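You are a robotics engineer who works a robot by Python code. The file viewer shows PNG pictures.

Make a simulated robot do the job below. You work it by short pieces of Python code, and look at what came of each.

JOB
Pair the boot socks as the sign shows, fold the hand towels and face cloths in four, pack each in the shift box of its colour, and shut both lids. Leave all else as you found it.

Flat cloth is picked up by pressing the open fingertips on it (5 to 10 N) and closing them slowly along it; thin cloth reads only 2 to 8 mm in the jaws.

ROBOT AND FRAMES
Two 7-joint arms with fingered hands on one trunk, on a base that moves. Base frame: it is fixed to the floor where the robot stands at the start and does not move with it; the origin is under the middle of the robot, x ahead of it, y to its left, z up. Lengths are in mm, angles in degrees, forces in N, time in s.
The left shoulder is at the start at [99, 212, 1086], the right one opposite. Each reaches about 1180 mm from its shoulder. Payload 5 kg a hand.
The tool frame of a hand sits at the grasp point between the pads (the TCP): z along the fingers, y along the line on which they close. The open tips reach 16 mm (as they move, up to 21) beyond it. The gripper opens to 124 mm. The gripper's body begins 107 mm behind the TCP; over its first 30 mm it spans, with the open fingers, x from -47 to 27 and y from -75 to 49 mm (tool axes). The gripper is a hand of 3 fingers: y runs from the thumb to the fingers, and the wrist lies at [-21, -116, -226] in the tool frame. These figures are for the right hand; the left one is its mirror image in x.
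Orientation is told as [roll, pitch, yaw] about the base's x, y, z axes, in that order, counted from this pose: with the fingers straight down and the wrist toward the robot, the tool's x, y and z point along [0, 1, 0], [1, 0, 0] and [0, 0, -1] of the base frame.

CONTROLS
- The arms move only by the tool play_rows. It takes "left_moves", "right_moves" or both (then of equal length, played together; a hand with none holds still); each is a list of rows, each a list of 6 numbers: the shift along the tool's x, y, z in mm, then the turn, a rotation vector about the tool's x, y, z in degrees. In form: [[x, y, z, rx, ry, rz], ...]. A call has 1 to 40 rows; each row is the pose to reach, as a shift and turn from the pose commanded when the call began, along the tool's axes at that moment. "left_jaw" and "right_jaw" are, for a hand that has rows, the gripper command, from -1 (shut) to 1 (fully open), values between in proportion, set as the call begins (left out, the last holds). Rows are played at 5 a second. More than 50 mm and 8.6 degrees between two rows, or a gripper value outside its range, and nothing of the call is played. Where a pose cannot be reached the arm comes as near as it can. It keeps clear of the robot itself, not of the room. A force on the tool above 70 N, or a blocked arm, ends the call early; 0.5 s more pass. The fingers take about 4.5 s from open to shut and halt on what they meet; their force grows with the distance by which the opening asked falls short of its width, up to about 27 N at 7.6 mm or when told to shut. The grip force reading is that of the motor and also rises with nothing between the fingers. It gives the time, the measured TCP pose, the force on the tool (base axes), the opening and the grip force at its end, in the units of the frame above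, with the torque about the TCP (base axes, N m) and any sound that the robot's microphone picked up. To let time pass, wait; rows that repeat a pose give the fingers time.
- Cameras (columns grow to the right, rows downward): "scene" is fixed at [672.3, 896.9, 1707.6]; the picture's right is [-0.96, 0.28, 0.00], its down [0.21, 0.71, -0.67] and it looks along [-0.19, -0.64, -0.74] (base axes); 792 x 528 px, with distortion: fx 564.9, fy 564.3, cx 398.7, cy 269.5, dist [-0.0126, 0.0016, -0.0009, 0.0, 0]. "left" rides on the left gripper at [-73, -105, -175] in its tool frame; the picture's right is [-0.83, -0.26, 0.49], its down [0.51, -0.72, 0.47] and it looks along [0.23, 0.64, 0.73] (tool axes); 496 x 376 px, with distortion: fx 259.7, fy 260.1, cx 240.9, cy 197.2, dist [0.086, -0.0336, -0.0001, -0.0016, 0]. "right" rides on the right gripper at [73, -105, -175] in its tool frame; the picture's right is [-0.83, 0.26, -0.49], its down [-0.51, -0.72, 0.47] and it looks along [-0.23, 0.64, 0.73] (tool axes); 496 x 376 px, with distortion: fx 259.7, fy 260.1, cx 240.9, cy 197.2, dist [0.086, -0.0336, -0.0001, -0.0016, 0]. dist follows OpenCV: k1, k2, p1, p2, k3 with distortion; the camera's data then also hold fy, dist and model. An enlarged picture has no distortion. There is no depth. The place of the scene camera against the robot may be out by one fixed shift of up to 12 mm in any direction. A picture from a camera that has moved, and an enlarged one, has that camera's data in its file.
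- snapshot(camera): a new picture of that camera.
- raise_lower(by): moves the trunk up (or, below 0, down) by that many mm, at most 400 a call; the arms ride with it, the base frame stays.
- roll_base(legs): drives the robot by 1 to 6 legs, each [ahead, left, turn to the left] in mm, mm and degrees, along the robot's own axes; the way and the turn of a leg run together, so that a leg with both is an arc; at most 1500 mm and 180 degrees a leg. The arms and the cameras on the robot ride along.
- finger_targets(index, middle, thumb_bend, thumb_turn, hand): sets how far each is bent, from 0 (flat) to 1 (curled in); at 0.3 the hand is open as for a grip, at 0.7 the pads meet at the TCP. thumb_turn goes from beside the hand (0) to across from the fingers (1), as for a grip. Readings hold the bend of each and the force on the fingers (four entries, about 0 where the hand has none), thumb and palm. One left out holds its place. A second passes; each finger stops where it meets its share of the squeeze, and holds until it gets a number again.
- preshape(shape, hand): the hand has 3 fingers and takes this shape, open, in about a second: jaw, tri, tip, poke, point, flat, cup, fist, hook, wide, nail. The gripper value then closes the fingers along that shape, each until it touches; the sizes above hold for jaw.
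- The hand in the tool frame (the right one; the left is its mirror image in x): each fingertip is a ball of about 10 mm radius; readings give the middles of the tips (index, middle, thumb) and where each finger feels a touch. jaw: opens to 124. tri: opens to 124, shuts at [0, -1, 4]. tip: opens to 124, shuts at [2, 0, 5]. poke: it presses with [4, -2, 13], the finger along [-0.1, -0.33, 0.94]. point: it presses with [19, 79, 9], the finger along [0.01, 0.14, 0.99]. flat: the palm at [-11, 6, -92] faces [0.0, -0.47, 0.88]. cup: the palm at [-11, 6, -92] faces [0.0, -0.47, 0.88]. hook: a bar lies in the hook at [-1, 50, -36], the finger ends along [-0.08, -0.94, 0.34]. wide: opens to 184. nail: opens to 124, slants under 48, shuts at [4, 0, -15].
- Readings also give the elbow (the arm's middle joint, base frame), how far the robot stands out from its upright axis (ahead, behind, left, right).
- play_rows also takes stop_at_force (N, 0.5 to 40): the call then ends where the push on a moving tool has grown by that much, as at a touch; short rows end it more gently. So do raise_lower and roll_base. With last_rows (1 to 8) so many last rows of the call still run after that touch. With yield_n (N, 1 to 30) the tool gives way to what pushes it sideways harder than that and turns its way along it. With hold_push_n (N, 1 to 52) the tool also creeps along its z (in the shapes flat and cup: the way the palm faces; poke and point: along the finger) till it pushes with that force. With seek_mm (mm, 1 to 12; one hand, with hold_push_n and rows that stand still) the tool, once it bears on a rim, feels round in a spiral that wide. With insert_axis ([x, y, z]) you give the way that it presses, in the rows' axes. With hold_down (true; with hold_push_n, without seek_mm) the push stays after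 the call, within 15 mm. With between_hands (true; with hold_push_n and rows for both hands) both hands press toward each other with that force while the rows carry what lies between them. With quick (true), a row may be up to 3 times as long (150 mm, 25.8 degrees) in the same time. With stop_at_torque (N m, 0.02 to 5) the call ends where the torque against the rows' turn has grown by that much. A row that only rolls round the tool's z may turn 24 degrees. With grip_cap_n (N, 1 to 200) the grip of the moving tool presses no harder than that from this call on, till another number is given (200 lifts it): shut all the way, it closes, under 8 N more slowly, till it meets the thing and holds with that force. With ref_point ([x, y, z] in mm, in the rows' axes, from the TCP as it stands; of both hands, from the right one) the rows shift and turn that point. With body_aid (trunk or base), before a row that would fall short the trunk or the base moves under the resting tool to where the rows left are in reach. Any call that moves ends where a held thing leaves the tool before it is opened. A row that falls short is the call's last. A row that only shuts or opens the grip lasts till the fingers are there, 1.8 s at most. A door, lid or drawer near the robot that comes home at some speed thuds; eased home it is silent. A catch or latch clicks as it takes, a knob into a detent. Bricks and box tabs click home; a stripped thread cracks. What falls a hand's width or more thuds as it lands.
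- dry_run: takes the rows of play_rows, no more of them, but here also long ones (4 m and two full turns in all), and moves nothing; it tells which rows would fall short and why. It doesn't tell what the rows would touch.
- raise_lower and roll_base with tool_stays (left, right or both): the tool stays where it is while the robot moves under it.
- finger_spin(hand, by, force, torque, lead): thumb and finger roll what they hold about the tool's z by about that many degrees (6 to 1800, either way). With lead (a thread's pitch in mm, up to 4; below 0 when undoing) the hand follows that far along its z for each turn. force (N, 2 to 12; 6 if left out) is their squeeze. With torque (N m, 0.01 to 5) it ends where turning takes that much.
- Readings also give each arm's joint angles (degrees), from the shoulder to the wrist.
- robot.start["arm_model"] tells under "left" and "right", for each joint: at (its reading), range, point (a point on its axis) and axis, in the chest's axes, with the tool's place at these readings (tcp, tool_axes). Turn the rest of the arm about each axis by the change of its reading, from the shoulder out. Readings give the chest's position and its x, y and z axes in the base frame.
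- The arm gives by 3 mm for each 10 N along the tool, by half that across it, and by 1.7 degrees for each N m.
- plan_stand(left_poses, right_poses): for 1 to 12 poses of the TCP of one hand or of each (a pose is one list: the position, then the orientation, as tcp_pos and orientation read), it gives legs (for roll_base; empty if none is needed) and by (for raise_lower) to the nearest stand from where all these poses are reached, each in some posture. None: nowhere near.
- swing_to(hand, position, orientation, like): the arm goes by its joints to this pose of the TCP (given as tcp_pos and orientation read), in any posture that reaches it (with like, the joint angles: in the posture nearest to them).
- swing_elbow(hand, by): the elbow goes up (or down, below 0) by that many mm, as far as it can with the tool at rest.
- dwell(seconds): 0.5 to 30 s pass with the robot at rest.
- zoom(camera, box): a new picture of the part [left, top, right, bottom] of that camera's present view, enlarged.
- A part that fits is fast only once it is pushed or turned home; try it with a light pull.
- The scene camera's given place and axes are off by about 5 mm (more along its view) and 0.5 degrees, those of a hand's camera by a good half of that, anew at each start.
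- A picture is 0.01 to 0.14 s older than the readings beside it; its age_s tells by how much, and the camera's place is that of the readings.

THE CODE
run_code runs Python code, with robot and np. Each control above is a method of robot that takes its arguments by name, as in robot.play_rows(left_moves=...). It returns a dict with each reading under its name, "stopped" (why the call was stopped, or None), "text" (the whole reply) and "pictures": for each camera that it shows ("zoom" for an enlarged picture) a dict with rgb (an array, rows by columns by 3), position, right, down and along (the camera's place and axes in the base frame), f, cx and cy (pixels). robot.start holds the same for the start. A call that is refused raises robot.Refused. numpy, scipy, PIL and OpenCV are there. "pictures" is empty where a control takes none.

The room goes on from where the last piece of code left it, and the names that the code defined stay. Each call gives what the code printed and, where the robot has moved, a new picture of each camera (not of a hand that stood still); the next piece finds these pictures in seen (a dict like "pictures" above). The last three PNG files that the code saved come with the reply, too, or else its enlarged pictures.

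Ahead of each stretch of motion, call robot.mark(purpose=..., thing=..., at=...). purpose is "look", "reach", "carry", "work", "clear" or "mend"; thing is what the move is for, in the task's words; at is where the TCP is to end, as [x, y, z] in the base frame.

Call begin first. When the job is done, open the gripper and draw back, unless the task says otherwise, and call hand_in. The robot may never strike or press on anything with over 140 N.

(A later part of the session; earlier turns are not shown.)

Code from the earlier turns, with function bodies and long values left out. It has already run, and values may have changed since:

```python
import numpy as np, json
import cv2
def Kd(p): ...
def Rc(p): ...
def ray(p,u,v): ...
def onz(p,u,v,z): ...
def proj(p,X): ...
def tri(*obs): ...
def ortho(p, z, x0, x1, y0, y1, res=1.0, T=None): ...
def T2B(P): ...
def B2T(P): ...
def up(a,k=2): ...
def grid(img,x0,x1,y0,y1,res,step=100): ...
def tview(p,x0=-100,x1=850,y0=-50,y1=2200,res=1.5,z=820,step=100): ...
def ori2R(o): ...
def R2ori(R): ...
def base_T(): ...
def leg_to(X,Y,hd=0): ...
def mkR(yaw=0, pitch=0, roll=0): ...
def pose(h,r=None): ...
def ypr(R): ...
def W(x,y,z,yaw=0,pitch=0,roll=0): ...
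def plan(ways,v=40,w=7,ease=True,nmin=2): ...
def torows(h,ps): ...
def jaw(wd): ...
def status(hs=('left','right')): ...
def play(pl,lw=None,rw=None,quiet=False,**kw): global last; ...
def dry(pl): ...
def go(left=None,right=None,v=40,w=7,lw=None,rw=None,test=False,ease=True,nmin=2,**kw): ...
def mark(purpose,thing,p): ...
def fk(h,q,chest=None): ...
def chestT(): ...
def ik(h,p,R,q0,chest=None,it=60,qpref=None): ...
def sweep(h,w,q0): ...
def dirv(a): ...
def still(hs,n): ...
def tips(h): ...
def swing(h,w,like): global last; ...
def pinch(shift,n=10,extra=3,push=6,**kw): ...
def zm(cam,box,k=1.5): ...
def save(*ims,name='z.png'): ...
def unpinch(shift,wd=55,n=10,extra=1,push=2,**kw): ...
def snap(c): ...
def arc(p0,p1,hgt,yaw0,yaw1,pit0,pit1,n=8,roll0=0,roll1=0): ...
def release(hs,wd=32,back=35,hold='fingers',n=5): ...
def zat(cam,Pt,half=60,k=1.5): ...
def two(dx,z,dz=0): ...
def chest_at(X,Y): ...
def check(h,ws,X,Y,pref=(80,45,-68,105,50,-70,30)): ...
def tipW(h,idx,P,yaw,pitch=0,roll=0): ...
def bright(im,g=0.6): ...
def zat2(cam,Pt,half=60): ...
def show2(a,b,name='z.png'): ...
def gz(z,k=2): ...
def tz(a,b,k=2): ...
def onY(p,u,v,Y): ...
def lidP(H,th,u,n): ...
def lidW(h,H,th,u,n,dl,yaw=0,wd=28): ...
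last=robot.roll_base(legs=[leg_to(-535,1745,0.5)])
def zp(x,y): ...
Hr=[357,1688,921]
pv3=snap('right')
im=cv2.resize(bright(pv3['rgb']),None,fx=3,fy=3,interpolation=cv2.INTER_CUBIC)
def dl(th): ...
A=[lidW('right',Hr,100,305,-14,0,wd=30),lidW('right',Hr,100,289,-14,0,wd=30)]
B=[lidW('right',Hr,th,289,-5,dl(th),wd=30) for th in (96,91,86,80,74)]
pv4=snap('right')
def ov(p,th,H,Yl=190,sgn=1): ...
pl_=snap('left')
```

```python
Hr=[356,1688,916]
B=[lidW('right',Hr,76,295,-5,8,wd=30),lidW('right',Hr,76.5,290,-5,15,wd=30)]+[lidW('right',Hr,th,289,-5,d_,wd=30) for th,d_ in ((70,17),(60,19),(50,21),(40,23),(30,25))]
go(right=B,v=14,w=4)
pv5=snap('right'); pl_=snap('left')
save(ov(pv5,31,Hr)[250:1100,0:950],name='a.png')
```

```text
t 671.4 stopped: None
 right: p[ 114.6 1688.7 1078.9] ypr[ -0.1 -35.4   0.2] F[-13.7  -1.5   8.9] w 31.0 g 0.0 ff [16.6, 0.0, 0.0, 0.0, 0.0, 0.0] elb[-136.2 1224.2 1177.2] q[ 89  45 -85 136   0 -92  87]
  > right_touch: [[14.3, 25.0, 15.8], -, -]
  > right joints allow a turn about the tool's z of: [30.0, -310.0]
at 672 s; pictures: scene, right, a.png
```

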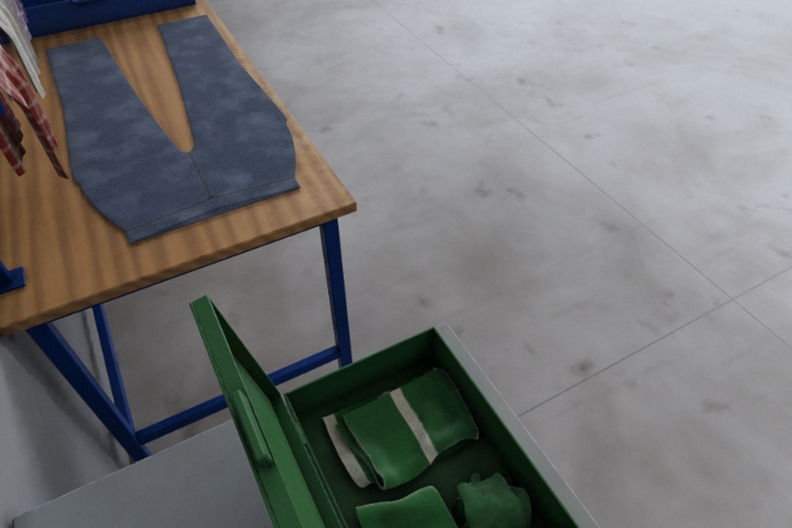

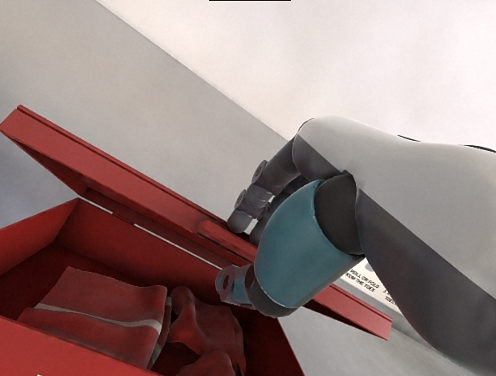

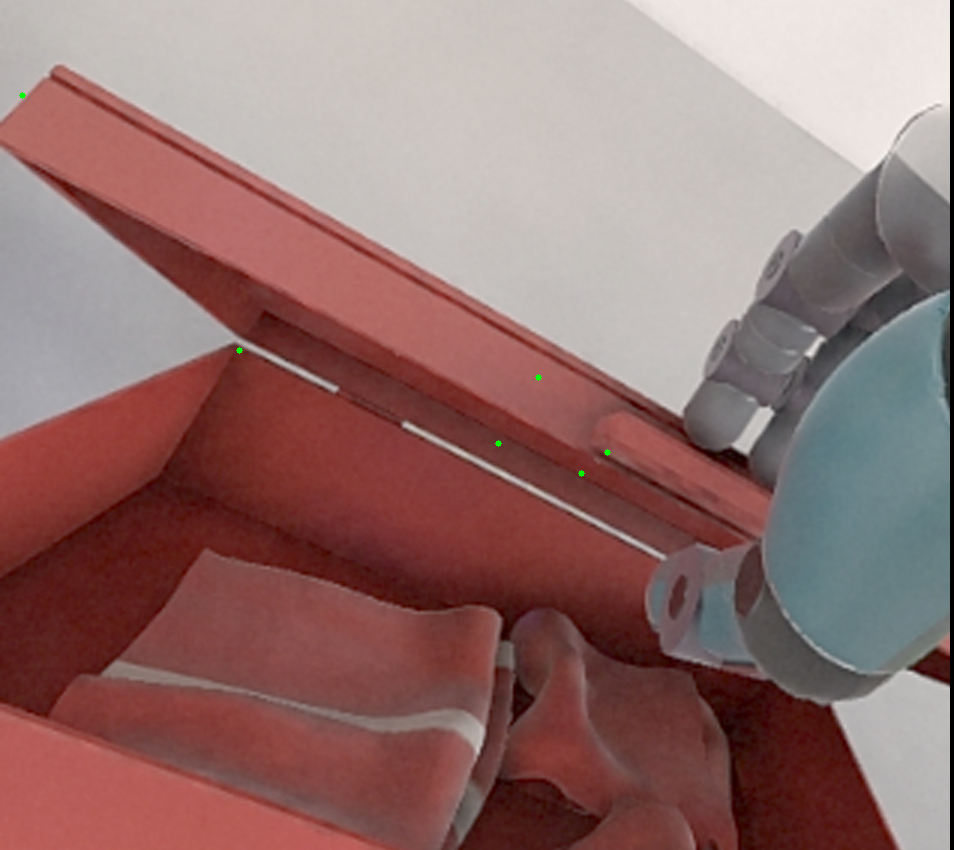

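```python
save(bright(cv2.resize(pl_['rgb'][0:200,180:496],None,fx=3,fy=3,interpolation=cv2.INTER_CUBIC)),bright(zm('right',[170,180,290,271],1.3)),name='a.png')
print(tips('right'), last['right_fingertips'])
T=tips('right')
for t in T:
    d=t-np.array(Hr); print(np.hypot(d[0],d[2]).round(1), np.degrees(np.arctan2(d[2],-d[0])).round(1))
```

```text
[[ 137.6 1697.5 1089.2]
 [ 138.2 1672.6 1089.4]
 [  96.2 1688.8 1060.3]] [[8.8, 24.7, 5.0], [-16.1, 25.4, 5.1], [0.1, -25.7, 4.5]]
278.7 38.4
278.4 38.5
297.2 29.1
at 672 s; pictures: a.png
```

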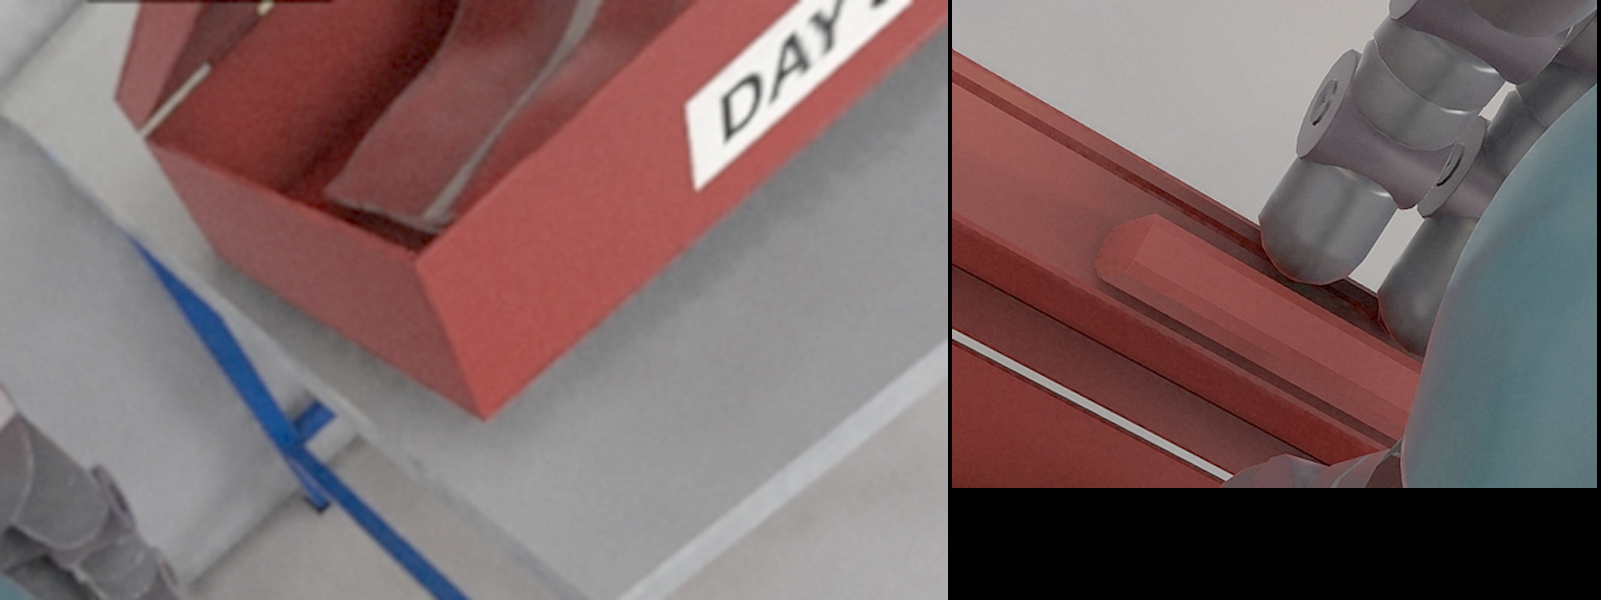

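```python
B=[lidW('right',Hr,30.5,294,-5,15,wd=30),lidW('right',Hr,31,291,-5,0,wd=30)]
r=go(right=B+[lidW('right',Hr,th,290,-5,d_,wd=30) for th,d_ in ((20,5),(10,10),(0,15))],v=14,w=4,test=True); print(r['text'][:200])
mark('mend','red lid',B[-1][0])
go(right=B,v=4,w=1.6)
pv6=snap('right'); pl_=snap('left')
save(bright(cv2.resize(pl_['rgb'][0:200,180:496],None,fx=3,fy=3,interpolation=cv2.INTER_CUBIC)),bright(zm('right',[170,195,290,316],1.3)),name='a.png')
```

```text
dry 19 rows: every row is in reach
right fingertips at the last pose, as now bent (base frame): [[120.0, 1968.0, 954.0], [125.0, 1944.0, 953.0], [107.0, 1956.0, 904.0]]
every row is in reach
right fingertips at the last pose, as now bent (base frame): [[120.0, 1968.0, 954.0], [125.0, 1944.0, 953.0], [107.0, 1956.0, 904.0]]
t 675.5 stopped: None
 right: p[ 116.3 1688.2 1081.3] ypr[  0.2 -58.6  -0.1] F[-6.8  2.5  3.7] w 29.0 g 0.2 ff [0.1, 8.9, 0.0, 0.0, 0.0, 0.0] elb[-152.1 1225.6 1139.2] q[ 84  45 -94 135 -35 -92  93]
  > right_touch: [-, [-10.8, 15.9, 13.4], -]
  > right joints allow a turn about the tool's z of: [130.0, -320.0]
at 675 s; pictures: scene, right, a.png
```

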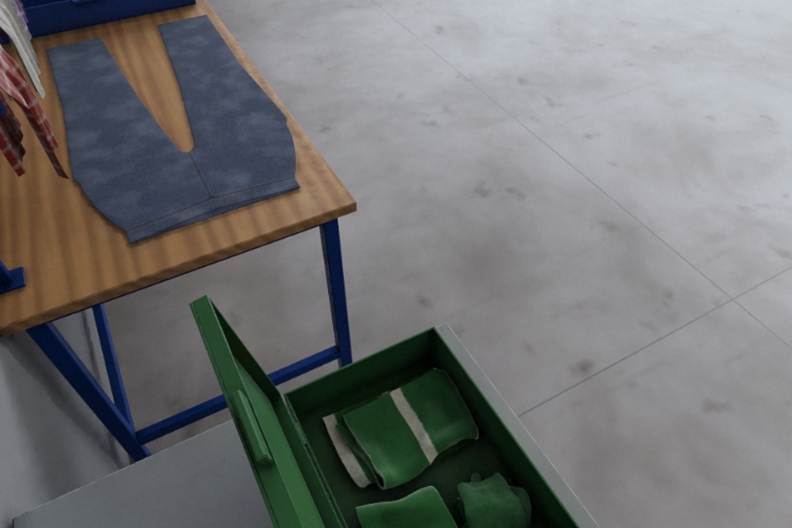

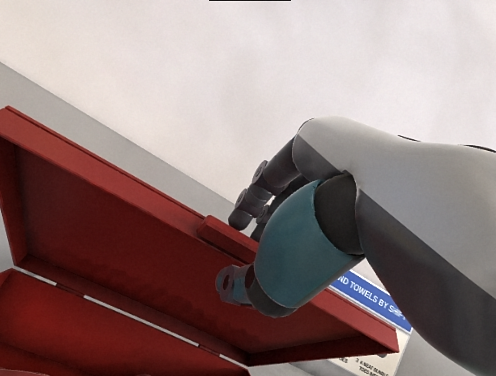

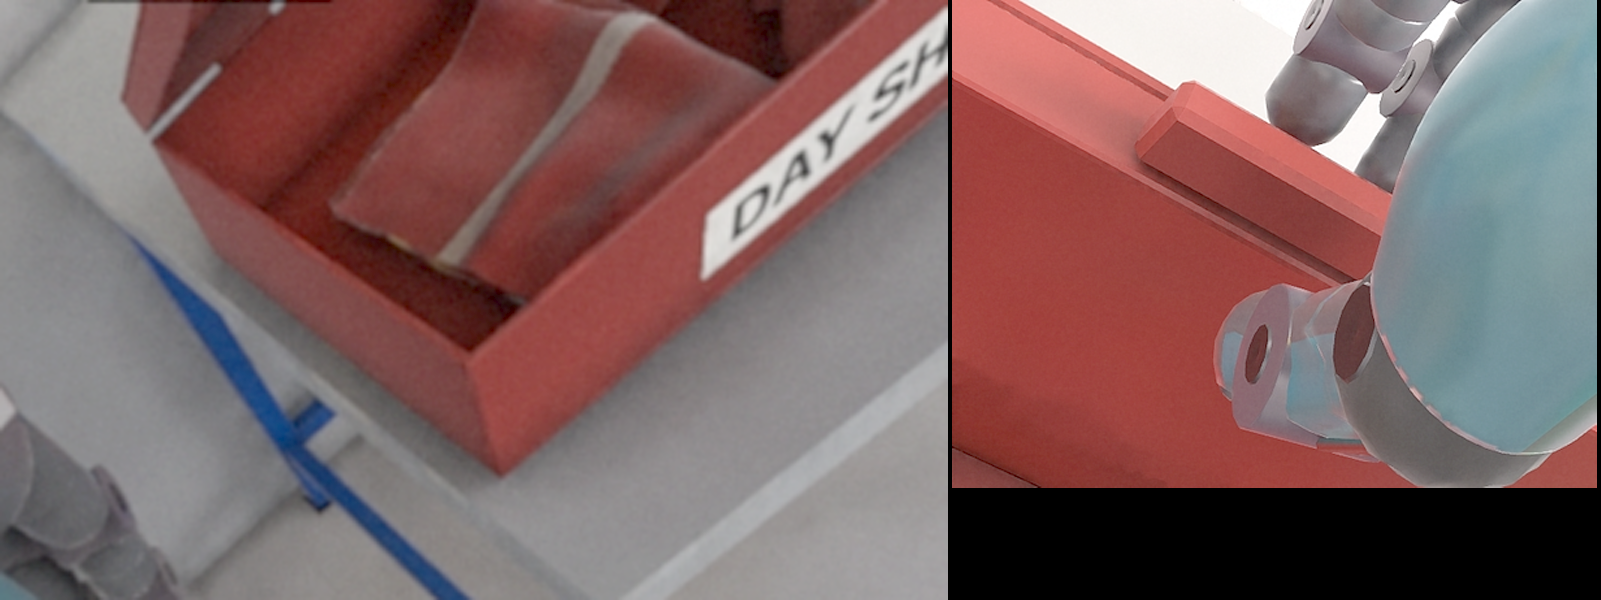

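```python
go(right=[lidW('right',Hr,31.5,298,-5,0,wd=30)],v=2.5,w=2,nmin=4)
pv6=snap('right'); pl_=snap('left')
save(bright(cv2.resize(pl_['rgb'][0:200,180:496],None,fx=3,fy=3,interpolation=cv2.INTER_CUBIC)),bright(zm('right',[170,195,290,316],1.3)),name='a.png')
print(last['right_fingertips'])
```

```text
t 677.1 stopped: None
 right: p[ 112.9 1686.9 1088.5] ypr[  0.2 -58.5  -0.2] F[-0.   0.4 -1.6] w 29.0 g 0.1 ff [0.0, 0.1, 0.1, 0.0, 1.8, 0.1] elb[-152.6 1224.8 1141. ] q[ 84  45 -94 136 -35 -93  92]
  > right_touch: [-, -, [-0.5, -17.3, 4.2]]
  > right joints allow a turn about the tool's z of: [130.0, -320.0]
[[8.4, 24.3, 5.2], [-16.4, 24.7, 5.2], [0.1, -26.9, 3.3]]
at 677 s; pictures: scene, right, a.png
```

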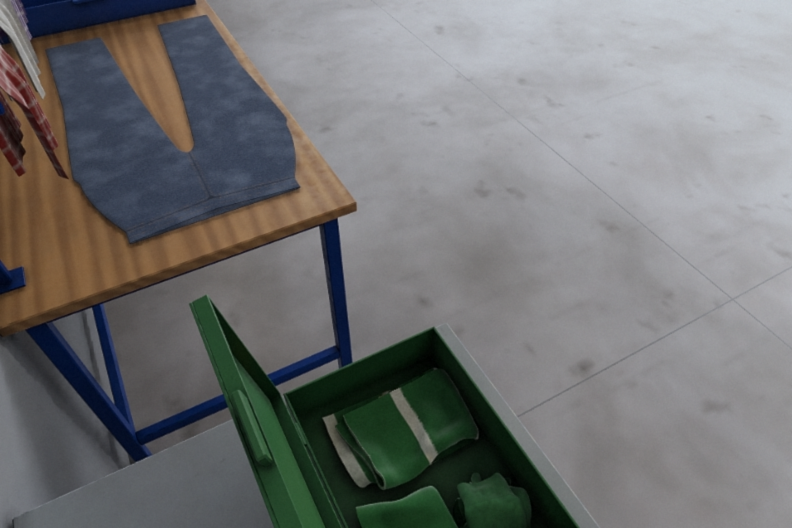

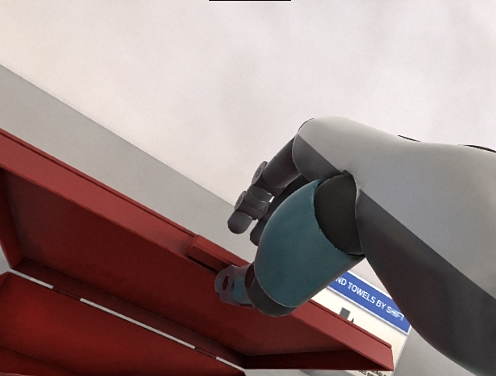

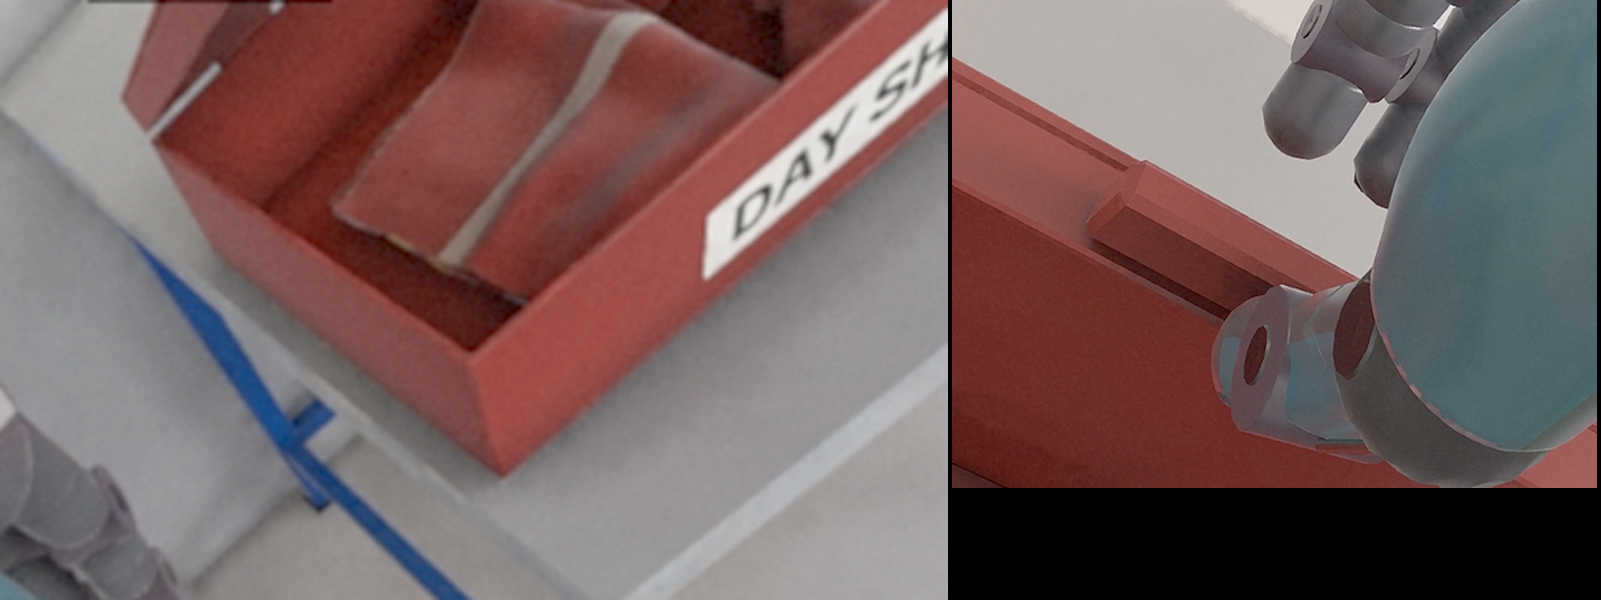

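```python
from scipy.optimize import least_squares
im=cv2.resize(bright(pv6['rgb']),None,fx=3,fy=3,interpolation=cv2.INTER_CUBIC)
for dY,u,n in [(191,0,0),(-191,0,0),(-191,278,0),(-191,278,24),(39,298,6),(39,298,16),(39,278,5),(62,278,0),(62,278,24),(150,278,0),(150,278,24)]:
    q=proj(pv6,T2B(lidP([360,1688+dY,919],30.7,u,n)))[0]; cv2.circle(im,(int(q[0]*3+1),int(q[1]*3+1)),3,(0,255,0),-1)
save(im[350:1128,0:1250],name='a.png')
t=tips('right')[2]; d=t-np.array([360,0,919]); print(t,np.hypot(d[0],d[2]),np.degrees(np.arctan2(d[2],-d[0])))
```

```text
[ 101.7 1687.  1063.8] 296.1430616013922 29.280555085670642
at 677 s; pictures: a.png
```

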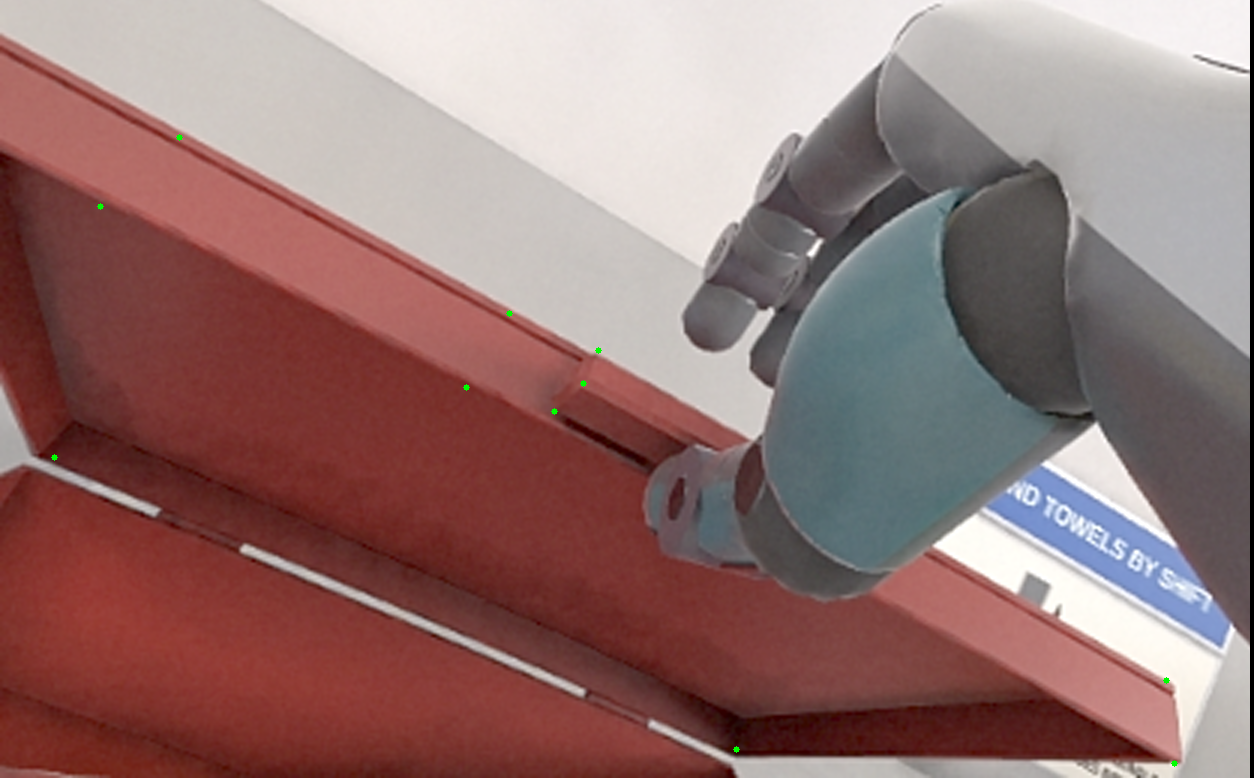

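```python
Hr=[353,1687,915]
B=[lidW('right',Hr,th,u,0,d_,wd=33) for th,u,d_ in ((25,290,3),(18,289,6),(11,289,9),(5,289,11))]
B2=[lidW('right',Hr,th,289,0,12,wd=33) for th in (2,-1.3)]
r=go(right=B+B2,v=12,w=4,test=True); print(r['text'][:60])
mark('work','red lid',B2[-1][0])
go(right=B,v=12,w=4)
if not last['stopped'] and abs(last['right_wrist_force'][0])<4 and last['right_finger forces'][4]>0.8:
    go(right=B2,v=3.5,w=2,stop_at_force=8)
print(tips('right'))
pl_=snap('left')
save(bright(cv2.resize(pl_['rgb'][0:200,180:496],None,fx=2.6,fy=2.6,interpolation=cv2.INTER_CUBIC)),bright(zm('right',[130,175,320,319],1.4)),name='a.png')
```

```text
dry 15 rows: every row is in reach
right fingertips at the last pose, as now bent (base frame): [[109.0, 1966.0, 958.0], [114.0, 1941.0, 959.0], [100.0, 1955.0, 908.0]]
every row is in reach
right fingertips at the last pose, as 
t 680.2 stopped: None
 right: p[  67.8 1687.8  966.3] ypr[ -0.3 -73.9   0.4] F[-1.   0.3 -1.8] w 28.4 g 0.0 ff [0.0, 0.0, 0.1, 0.1, 2.1, 0.1] elb[-184.6 1247.1 1061. ] q[  72   41 -106  122  -68  -98  104]
  > right_touch: [-, -, [-0.4, -16.9, 1.8]]
  > right joints allow a turn about the tool's z of: [170.0, -270.0]
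t 682.9 stopped: None
 right: p[  65.7 1686.5  935.7] ypr[  0.5 -79.   -1. ] F[-0.8  0.9 -2.1] w 28.1 g 0.0 ff [0.1, 0.0, 0.0, 0.0, 2.2, 0.0] elb[-200.6 1256.7 1031.9] q[  67   40 -104  116  -76  -98  106]
  > right_touch: [-, -, [0.2, -16.5, 2.5]]
  > right joints allow a turn about the tool's z of: [170.0, -260.0]
[[  75.5 1694.9  958.5]
 [  75.4 1670.1  959. ]
 [  64.9 1685.5  909. ]]
at 683 s; pictures: scene, right, a.png
```

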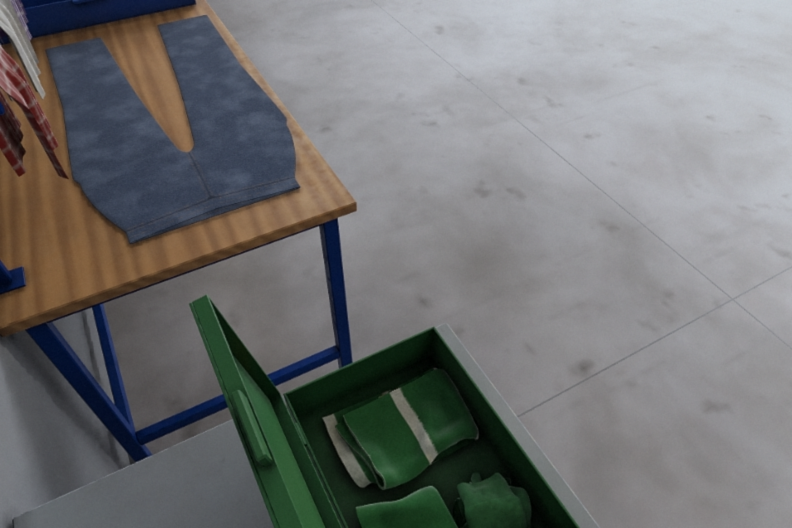

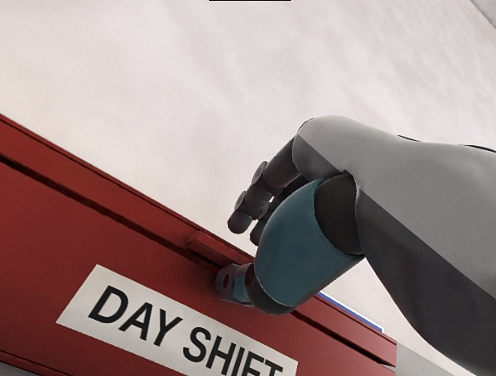

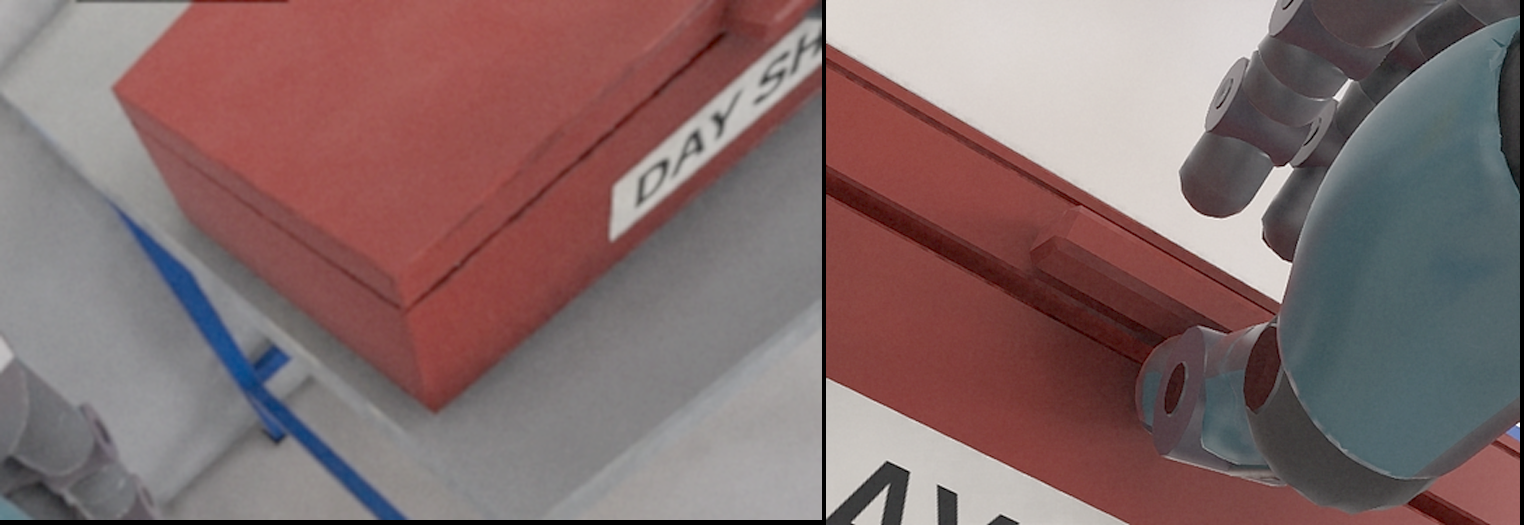

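```python
p,R=pose('right')
go(right=[(p+[0,0,-9.5],R)],v=2.5,w=2,nmin=4)
print(tips('right'))
pl_=snap('left')
save(bright(cv2.resize(pl_['rgb'][0:200,180:496],None,fx=2.6,fy=2.6,interpolation=cv2.INTER_CUBIC)),bright(zm('right',[130,175,320,319],1.4)),name='a.png')
```

```text
t 684.4 stopped: None
 right: p[  65.8 1686.9  926.1] ypr[  0.7 -79.   -1.2] F[0.3 0.1 0. ] w 28.4 g 0.1 ff [0.0, 0.0, 0.0, 0.0, 0.0, 0.0] elb[-203.3 1259.4 1026.9] q[  66   39 -104  114  -77  -98  107]
  > right joints allow a turn about the tool's z of: [140.0, -260.0]
[[  75.6 1695.3  948.9]
 [  75.5 1670.5  949.4]
 [  64.6 1687.2  900.9]]
at 684 s; pictures: scene, right, a.png
```

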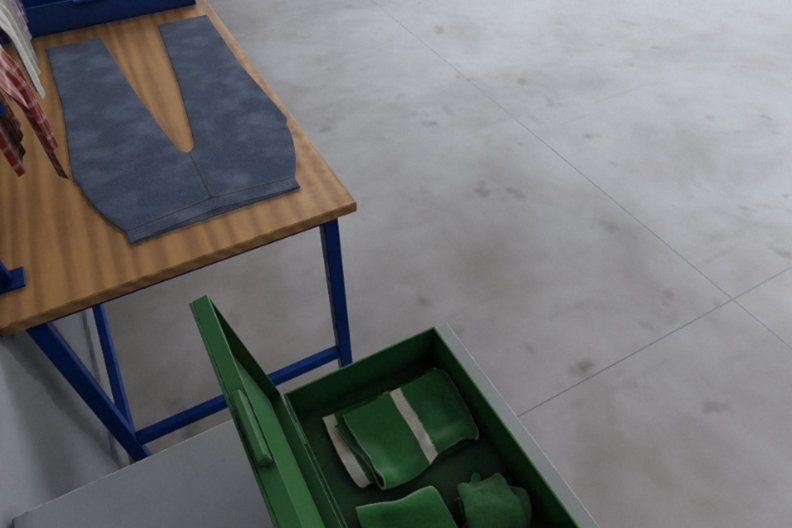

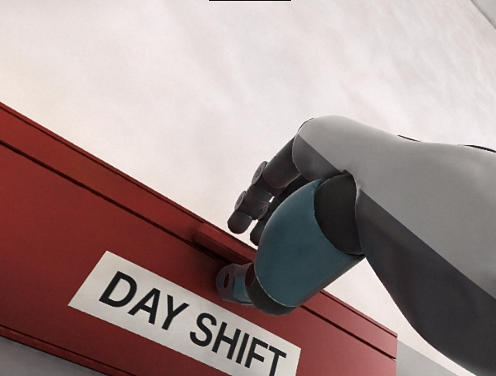

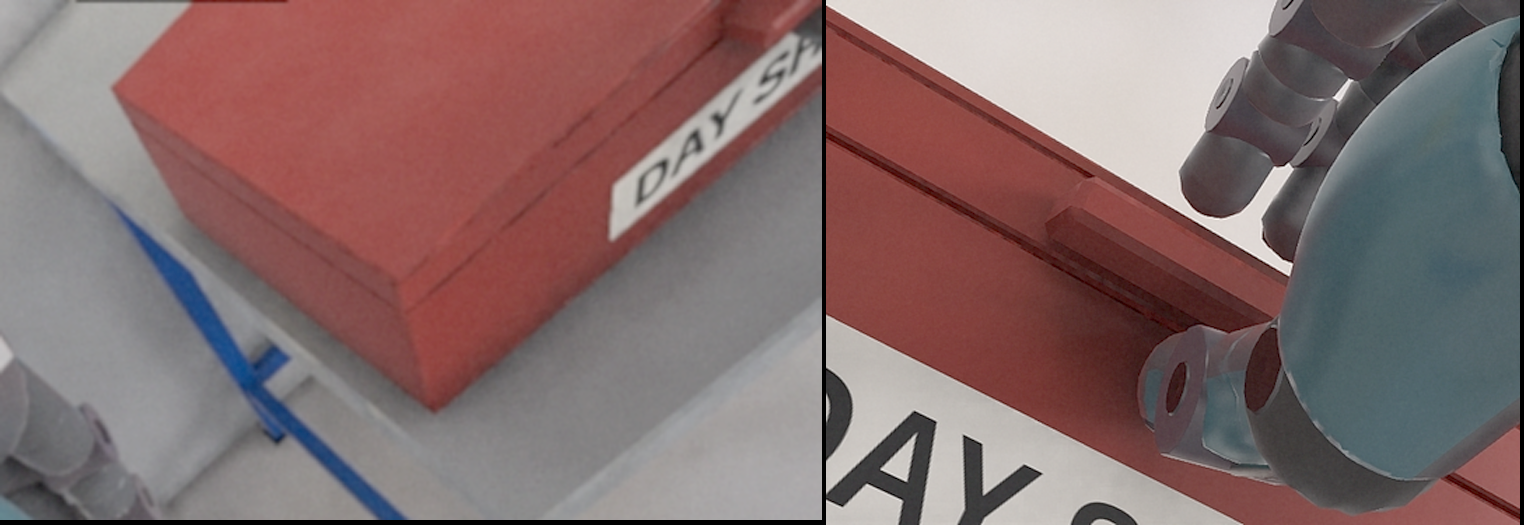

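```python
p,R=pose('right')
R_=[(p+[-38,0,1],R),W(22,1680,975,0,-60),W(65,1660,1050,0,-28),W(125,1640,1090,0,0)]
r=go(right=R_,v=32,w=8,test=True); print(r['text'][:200])
if 'every row' in r['text']:
    mark('clear','red lid',R_[-1][0])
    go(right=R_,v=32,w=8)
    pr_=snap('right'); pl_=snap('left')
    save(bright(cv2.resize(pr_['rgb'],None,fx=1.5,fy=1.5,interpolation=cv2.INTER_CUBIC)),bright(zm('left',[200,0,496,224],1.5)),name='a.png')
    if not last['stopped']:
        mark('reach','green lid',[398,245,1208])
        last=robot.roll_base(legs=[leg_to(-548,310,0)]); status(); print(base_T())
```

```text
dry 13 rows: every row is in reach
right fingertips at the last pose, as now bent (base frame): [[191.0, 1935.0, 1086.0], [198.0, 1911.0, 1085.0], [145.0, 1916.0, 1086.0]]
every row is in reach
right fingertips at the last pose, as now bent (base frame): [[191.0, 1935.0, 1086.0], [198.0, 1911.0, 1085.0], [145.0, 1916.0, 1086.0]]
t 687.6 stopped: None
 right: p[ 123.6 1639.5 1091.1] ypr[ 0.2 -0.2  0.3] F[-0.6 -0.2 -0.1] w 28.4 g 0.1 ff [0.0, 0.0, 0.1, 0.1, 0.0, 0.0] elb[-138.1 1211.5 1210.1] q[ 92  47 -68 124  49 -92  70]
  > right joints allow a turn about the tool's z of: [100.0, -240.0]
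t 700.2 stopped: None
 left: p[-37.1 584.7 985. ] ypr[-15.2   6.1   0.3] F[ 0.4  0.2 -0.5] w 55.8 g 0.1 ff [0.2, 0.1, 0.0, 0.1, 0.0, 0.0] elb[-378.4  985.7 1254. ] q[ 81  79 -71 136  56 -65  49]
 right: p[  74.   180.6 1090.3] ypr[-2.8 -0.2  0.3] F[-0.6  0.   0.1] w 28.4 g 0.1 ff [0.0, 0.1, 0.0, 0.1, 0.0, 0.1] elb[-209.1 -233.3 1210. ] q[ 92  47 -68 124  49 -92  70]
(array([-574.4,  318.2]), -2.549999999999999)
at 700 s; pictures: scene, right, left, a.png
```

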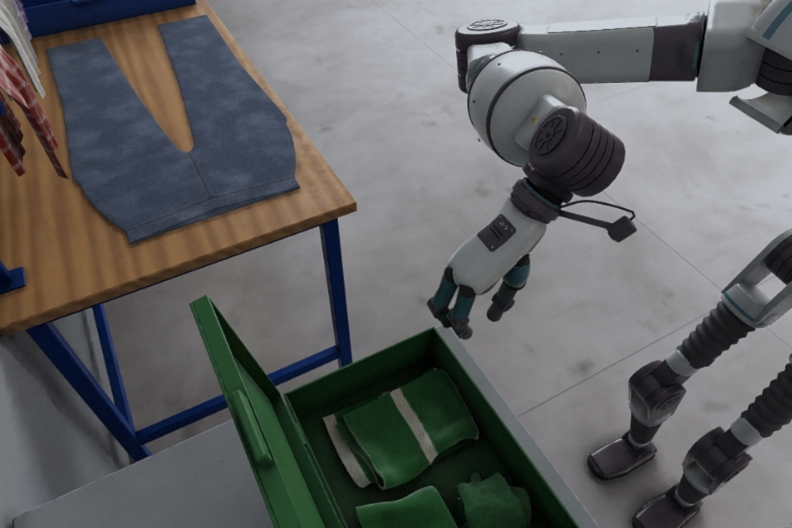

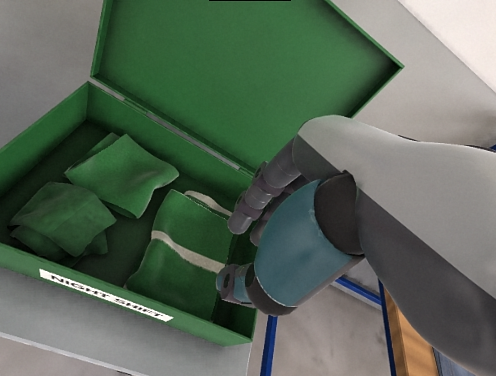

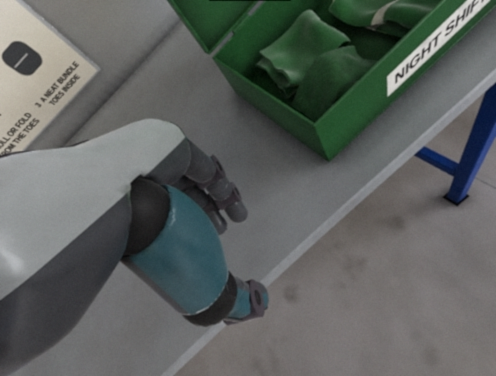

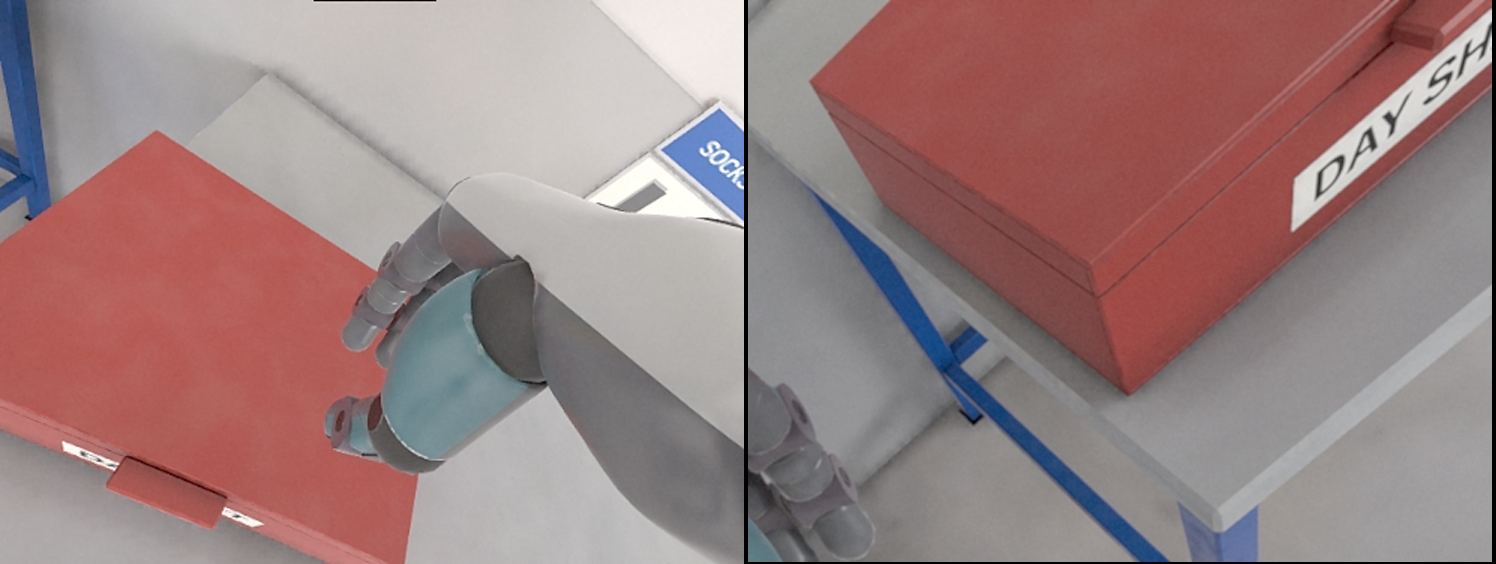

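```python
pg0=snap('right'); plg=snap('left')
save(bright(zm('right',[0,110,215,273],1.7)),bright(zm('left',[245,0,395,114],1.5)),name='a.png')
save(bright(tview(pg0,30,400,20,460,0.6,z=836,step=50)),bright(tview(pg0,30,400,20,460,0.6,z=913,step=50)),name='b.png')
```

```text
at 700 s; pictures: a.png, b.png
```

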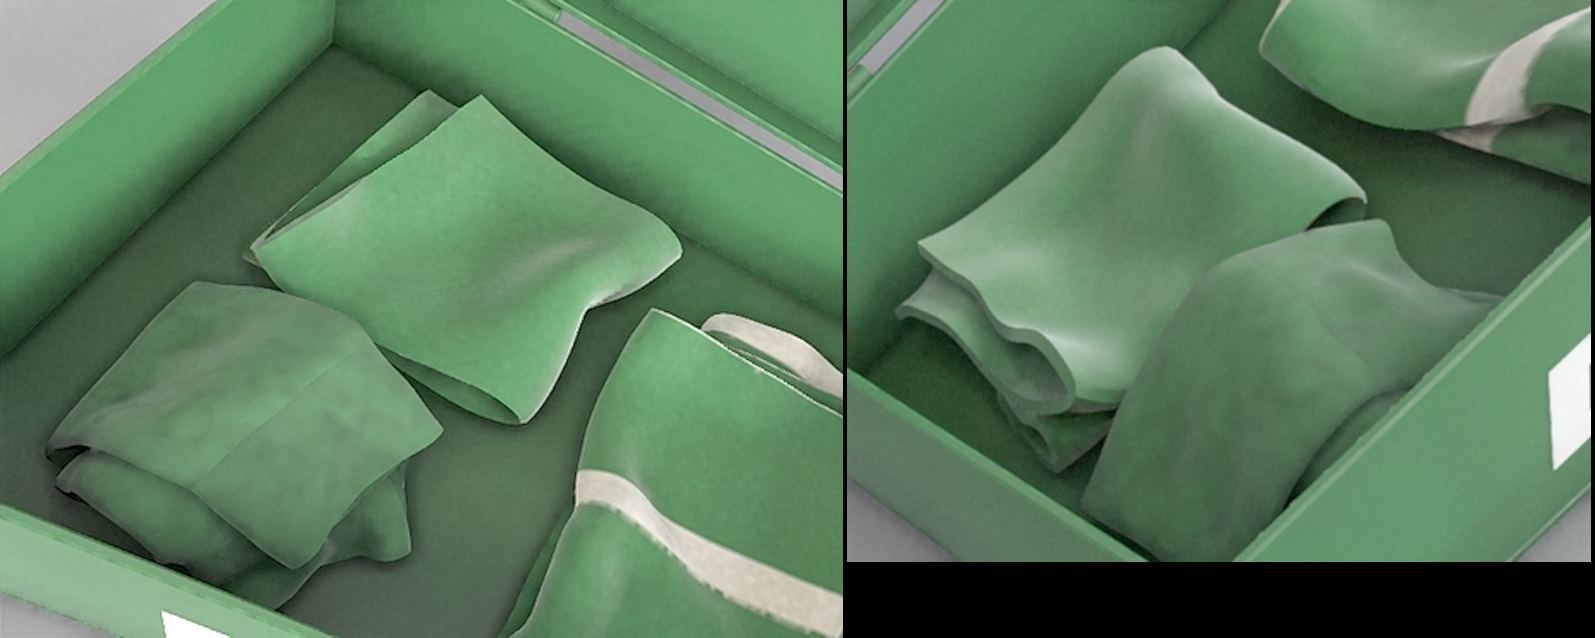

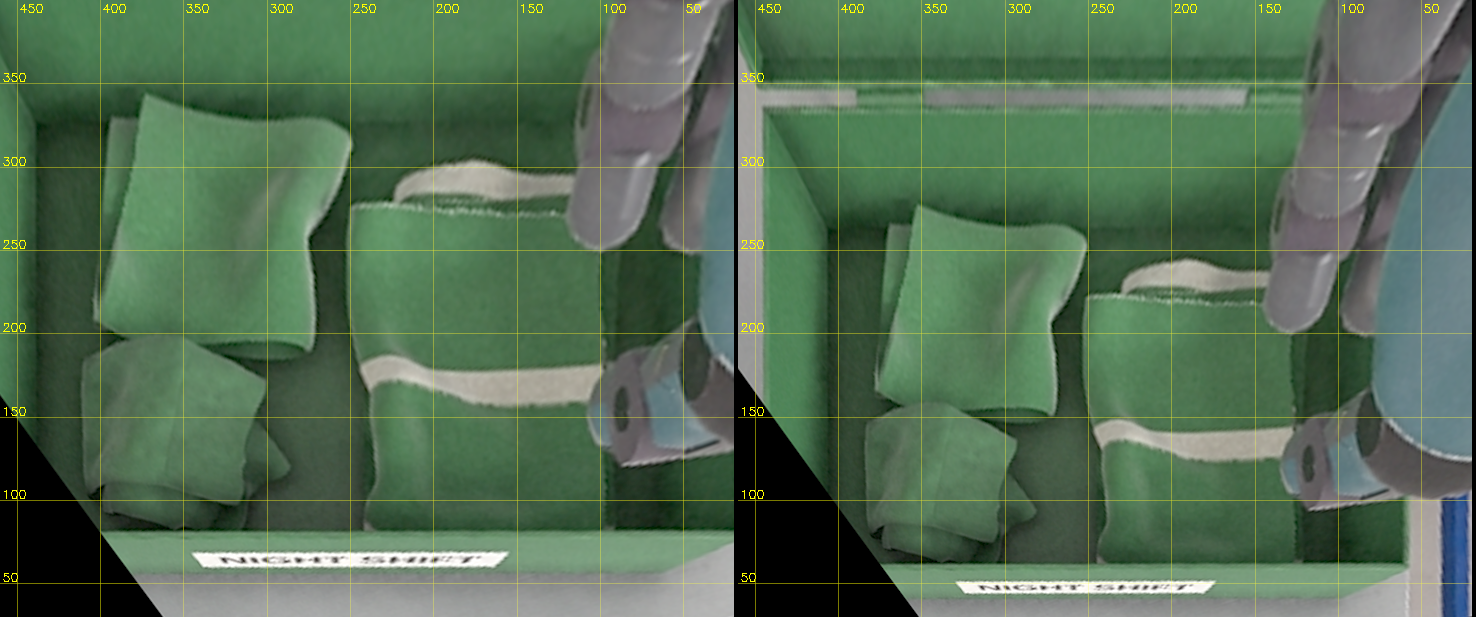

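```python
z1=robot.zoom(camera='left',box=[243,35,326,98])['pictures']['zoom']
im=cv2.resize(z1['rgb'],None,fx=2.4,fy=2.4,interpolation=cv2.INTER_CUBIC).astype(float)
im=np.clip((im/ np.percentile(im,99))**0.6*255,0,255).astype(np.uint8)
save(im,name='a.png')
print(B2T(plg['position']))
def lz(x,y): return (245+(x-847)/744*150, y/564*114)
for nm,(x,y),zs in [('top corner',(920,243),(840,850,860)),('2nd corner',(897,315),(830,840,850)),('low front',(1058,470),(826,832)),('low vanish',(995,395),(826,834))]:
    print(nm,[B2T(onz(plg,*lz(x,y),z)).round(0) for z in zs])
def rz(x,y): return (x/843*215,110+y/639*163)
for nm,(x,y),zs in [('top corner',(483,96),(840,850,860)),('2nd corner',(430,90),(830,840,850)),('low front',(245,258),(826,832))]:
    print(nm,[B2T(onz(pg0,*rz(x,y),z)).round(0) for z in zs])
```

```text
[-138.7  535.1 1170.9]
top corner [array([350., 343., 840.]), array([335., 349., 850.]), array([321., 355., 860.])]
2nd corner [array([342., 368., 830.]), array([328., 373., 840.]), array([314., 378., 850.])]
low front [array([215., 386., 826.]), array([209., 388., 832.])]
low vanish [array([268., 374., 826.]), array([259., 378., 834.])]
top corner [array([334., 374., 840.]), array([326., 371., 850.]), array([317., 369., 860.])]
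2nd corner [array([329., 396., 830.]), array([321., 393., 840.]), array([313., 390., 850.])]
low front [array([208., 405., 826.]), array([204., 403., 832.])]
at 700 s; pictures: a.png
```

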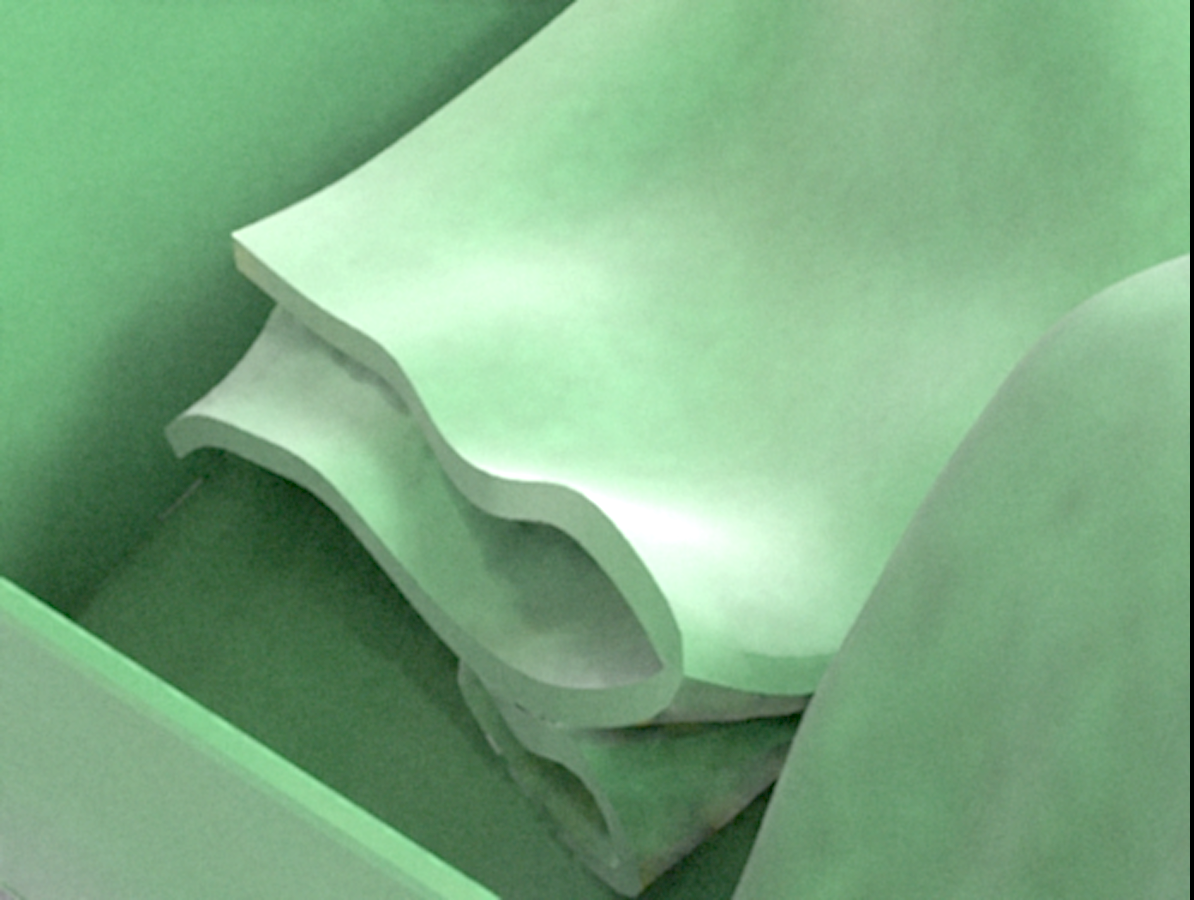

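```python
def enh(im,k,g=0.6):
    im=cv2.resize(im,None,fx=k,fy=k,interpolation=cv2.INTER_CUBIC).astype(float)
    return np.clip((im/np.percentile(im,99.5))**g*255,0,255).astype(np.uint8)
z2=robot.zoom(camera='scene',box=[320,440,452,528])['pictures']['zoom']
z3=robot.zoom(camera='right',box=[60,120,190,219])['pictures']['zoom']
save(enh(z2['rgb'],1.0),enh(z3['rgb'],1.6),name='a.png')
import os,glob
fs=sorted(glob.glob('/workdir/runs/start0/*'),key=os.path.getmtime); print(len(fs),fs[-12:])
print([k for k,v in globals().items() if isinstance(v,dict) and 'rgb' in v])
```

```text
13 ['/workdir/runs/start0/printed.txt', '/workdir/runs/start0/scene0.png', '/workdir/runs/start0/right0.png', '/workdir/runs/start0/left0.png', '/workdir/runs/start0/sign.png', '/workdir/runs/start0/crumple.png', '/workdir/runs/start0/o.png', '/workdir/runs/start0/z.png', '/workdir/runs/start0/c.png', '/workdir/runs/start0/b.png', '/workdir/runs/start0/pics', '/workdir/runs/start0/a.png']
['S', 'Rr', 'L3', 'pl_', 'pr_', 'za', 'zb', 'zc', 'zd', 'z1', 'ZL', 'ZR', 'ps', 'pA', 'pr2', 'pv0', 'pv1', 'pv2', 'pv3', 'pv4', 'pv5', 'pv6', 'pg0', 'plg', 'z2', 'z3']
at 700 s; pictures: a.png
```

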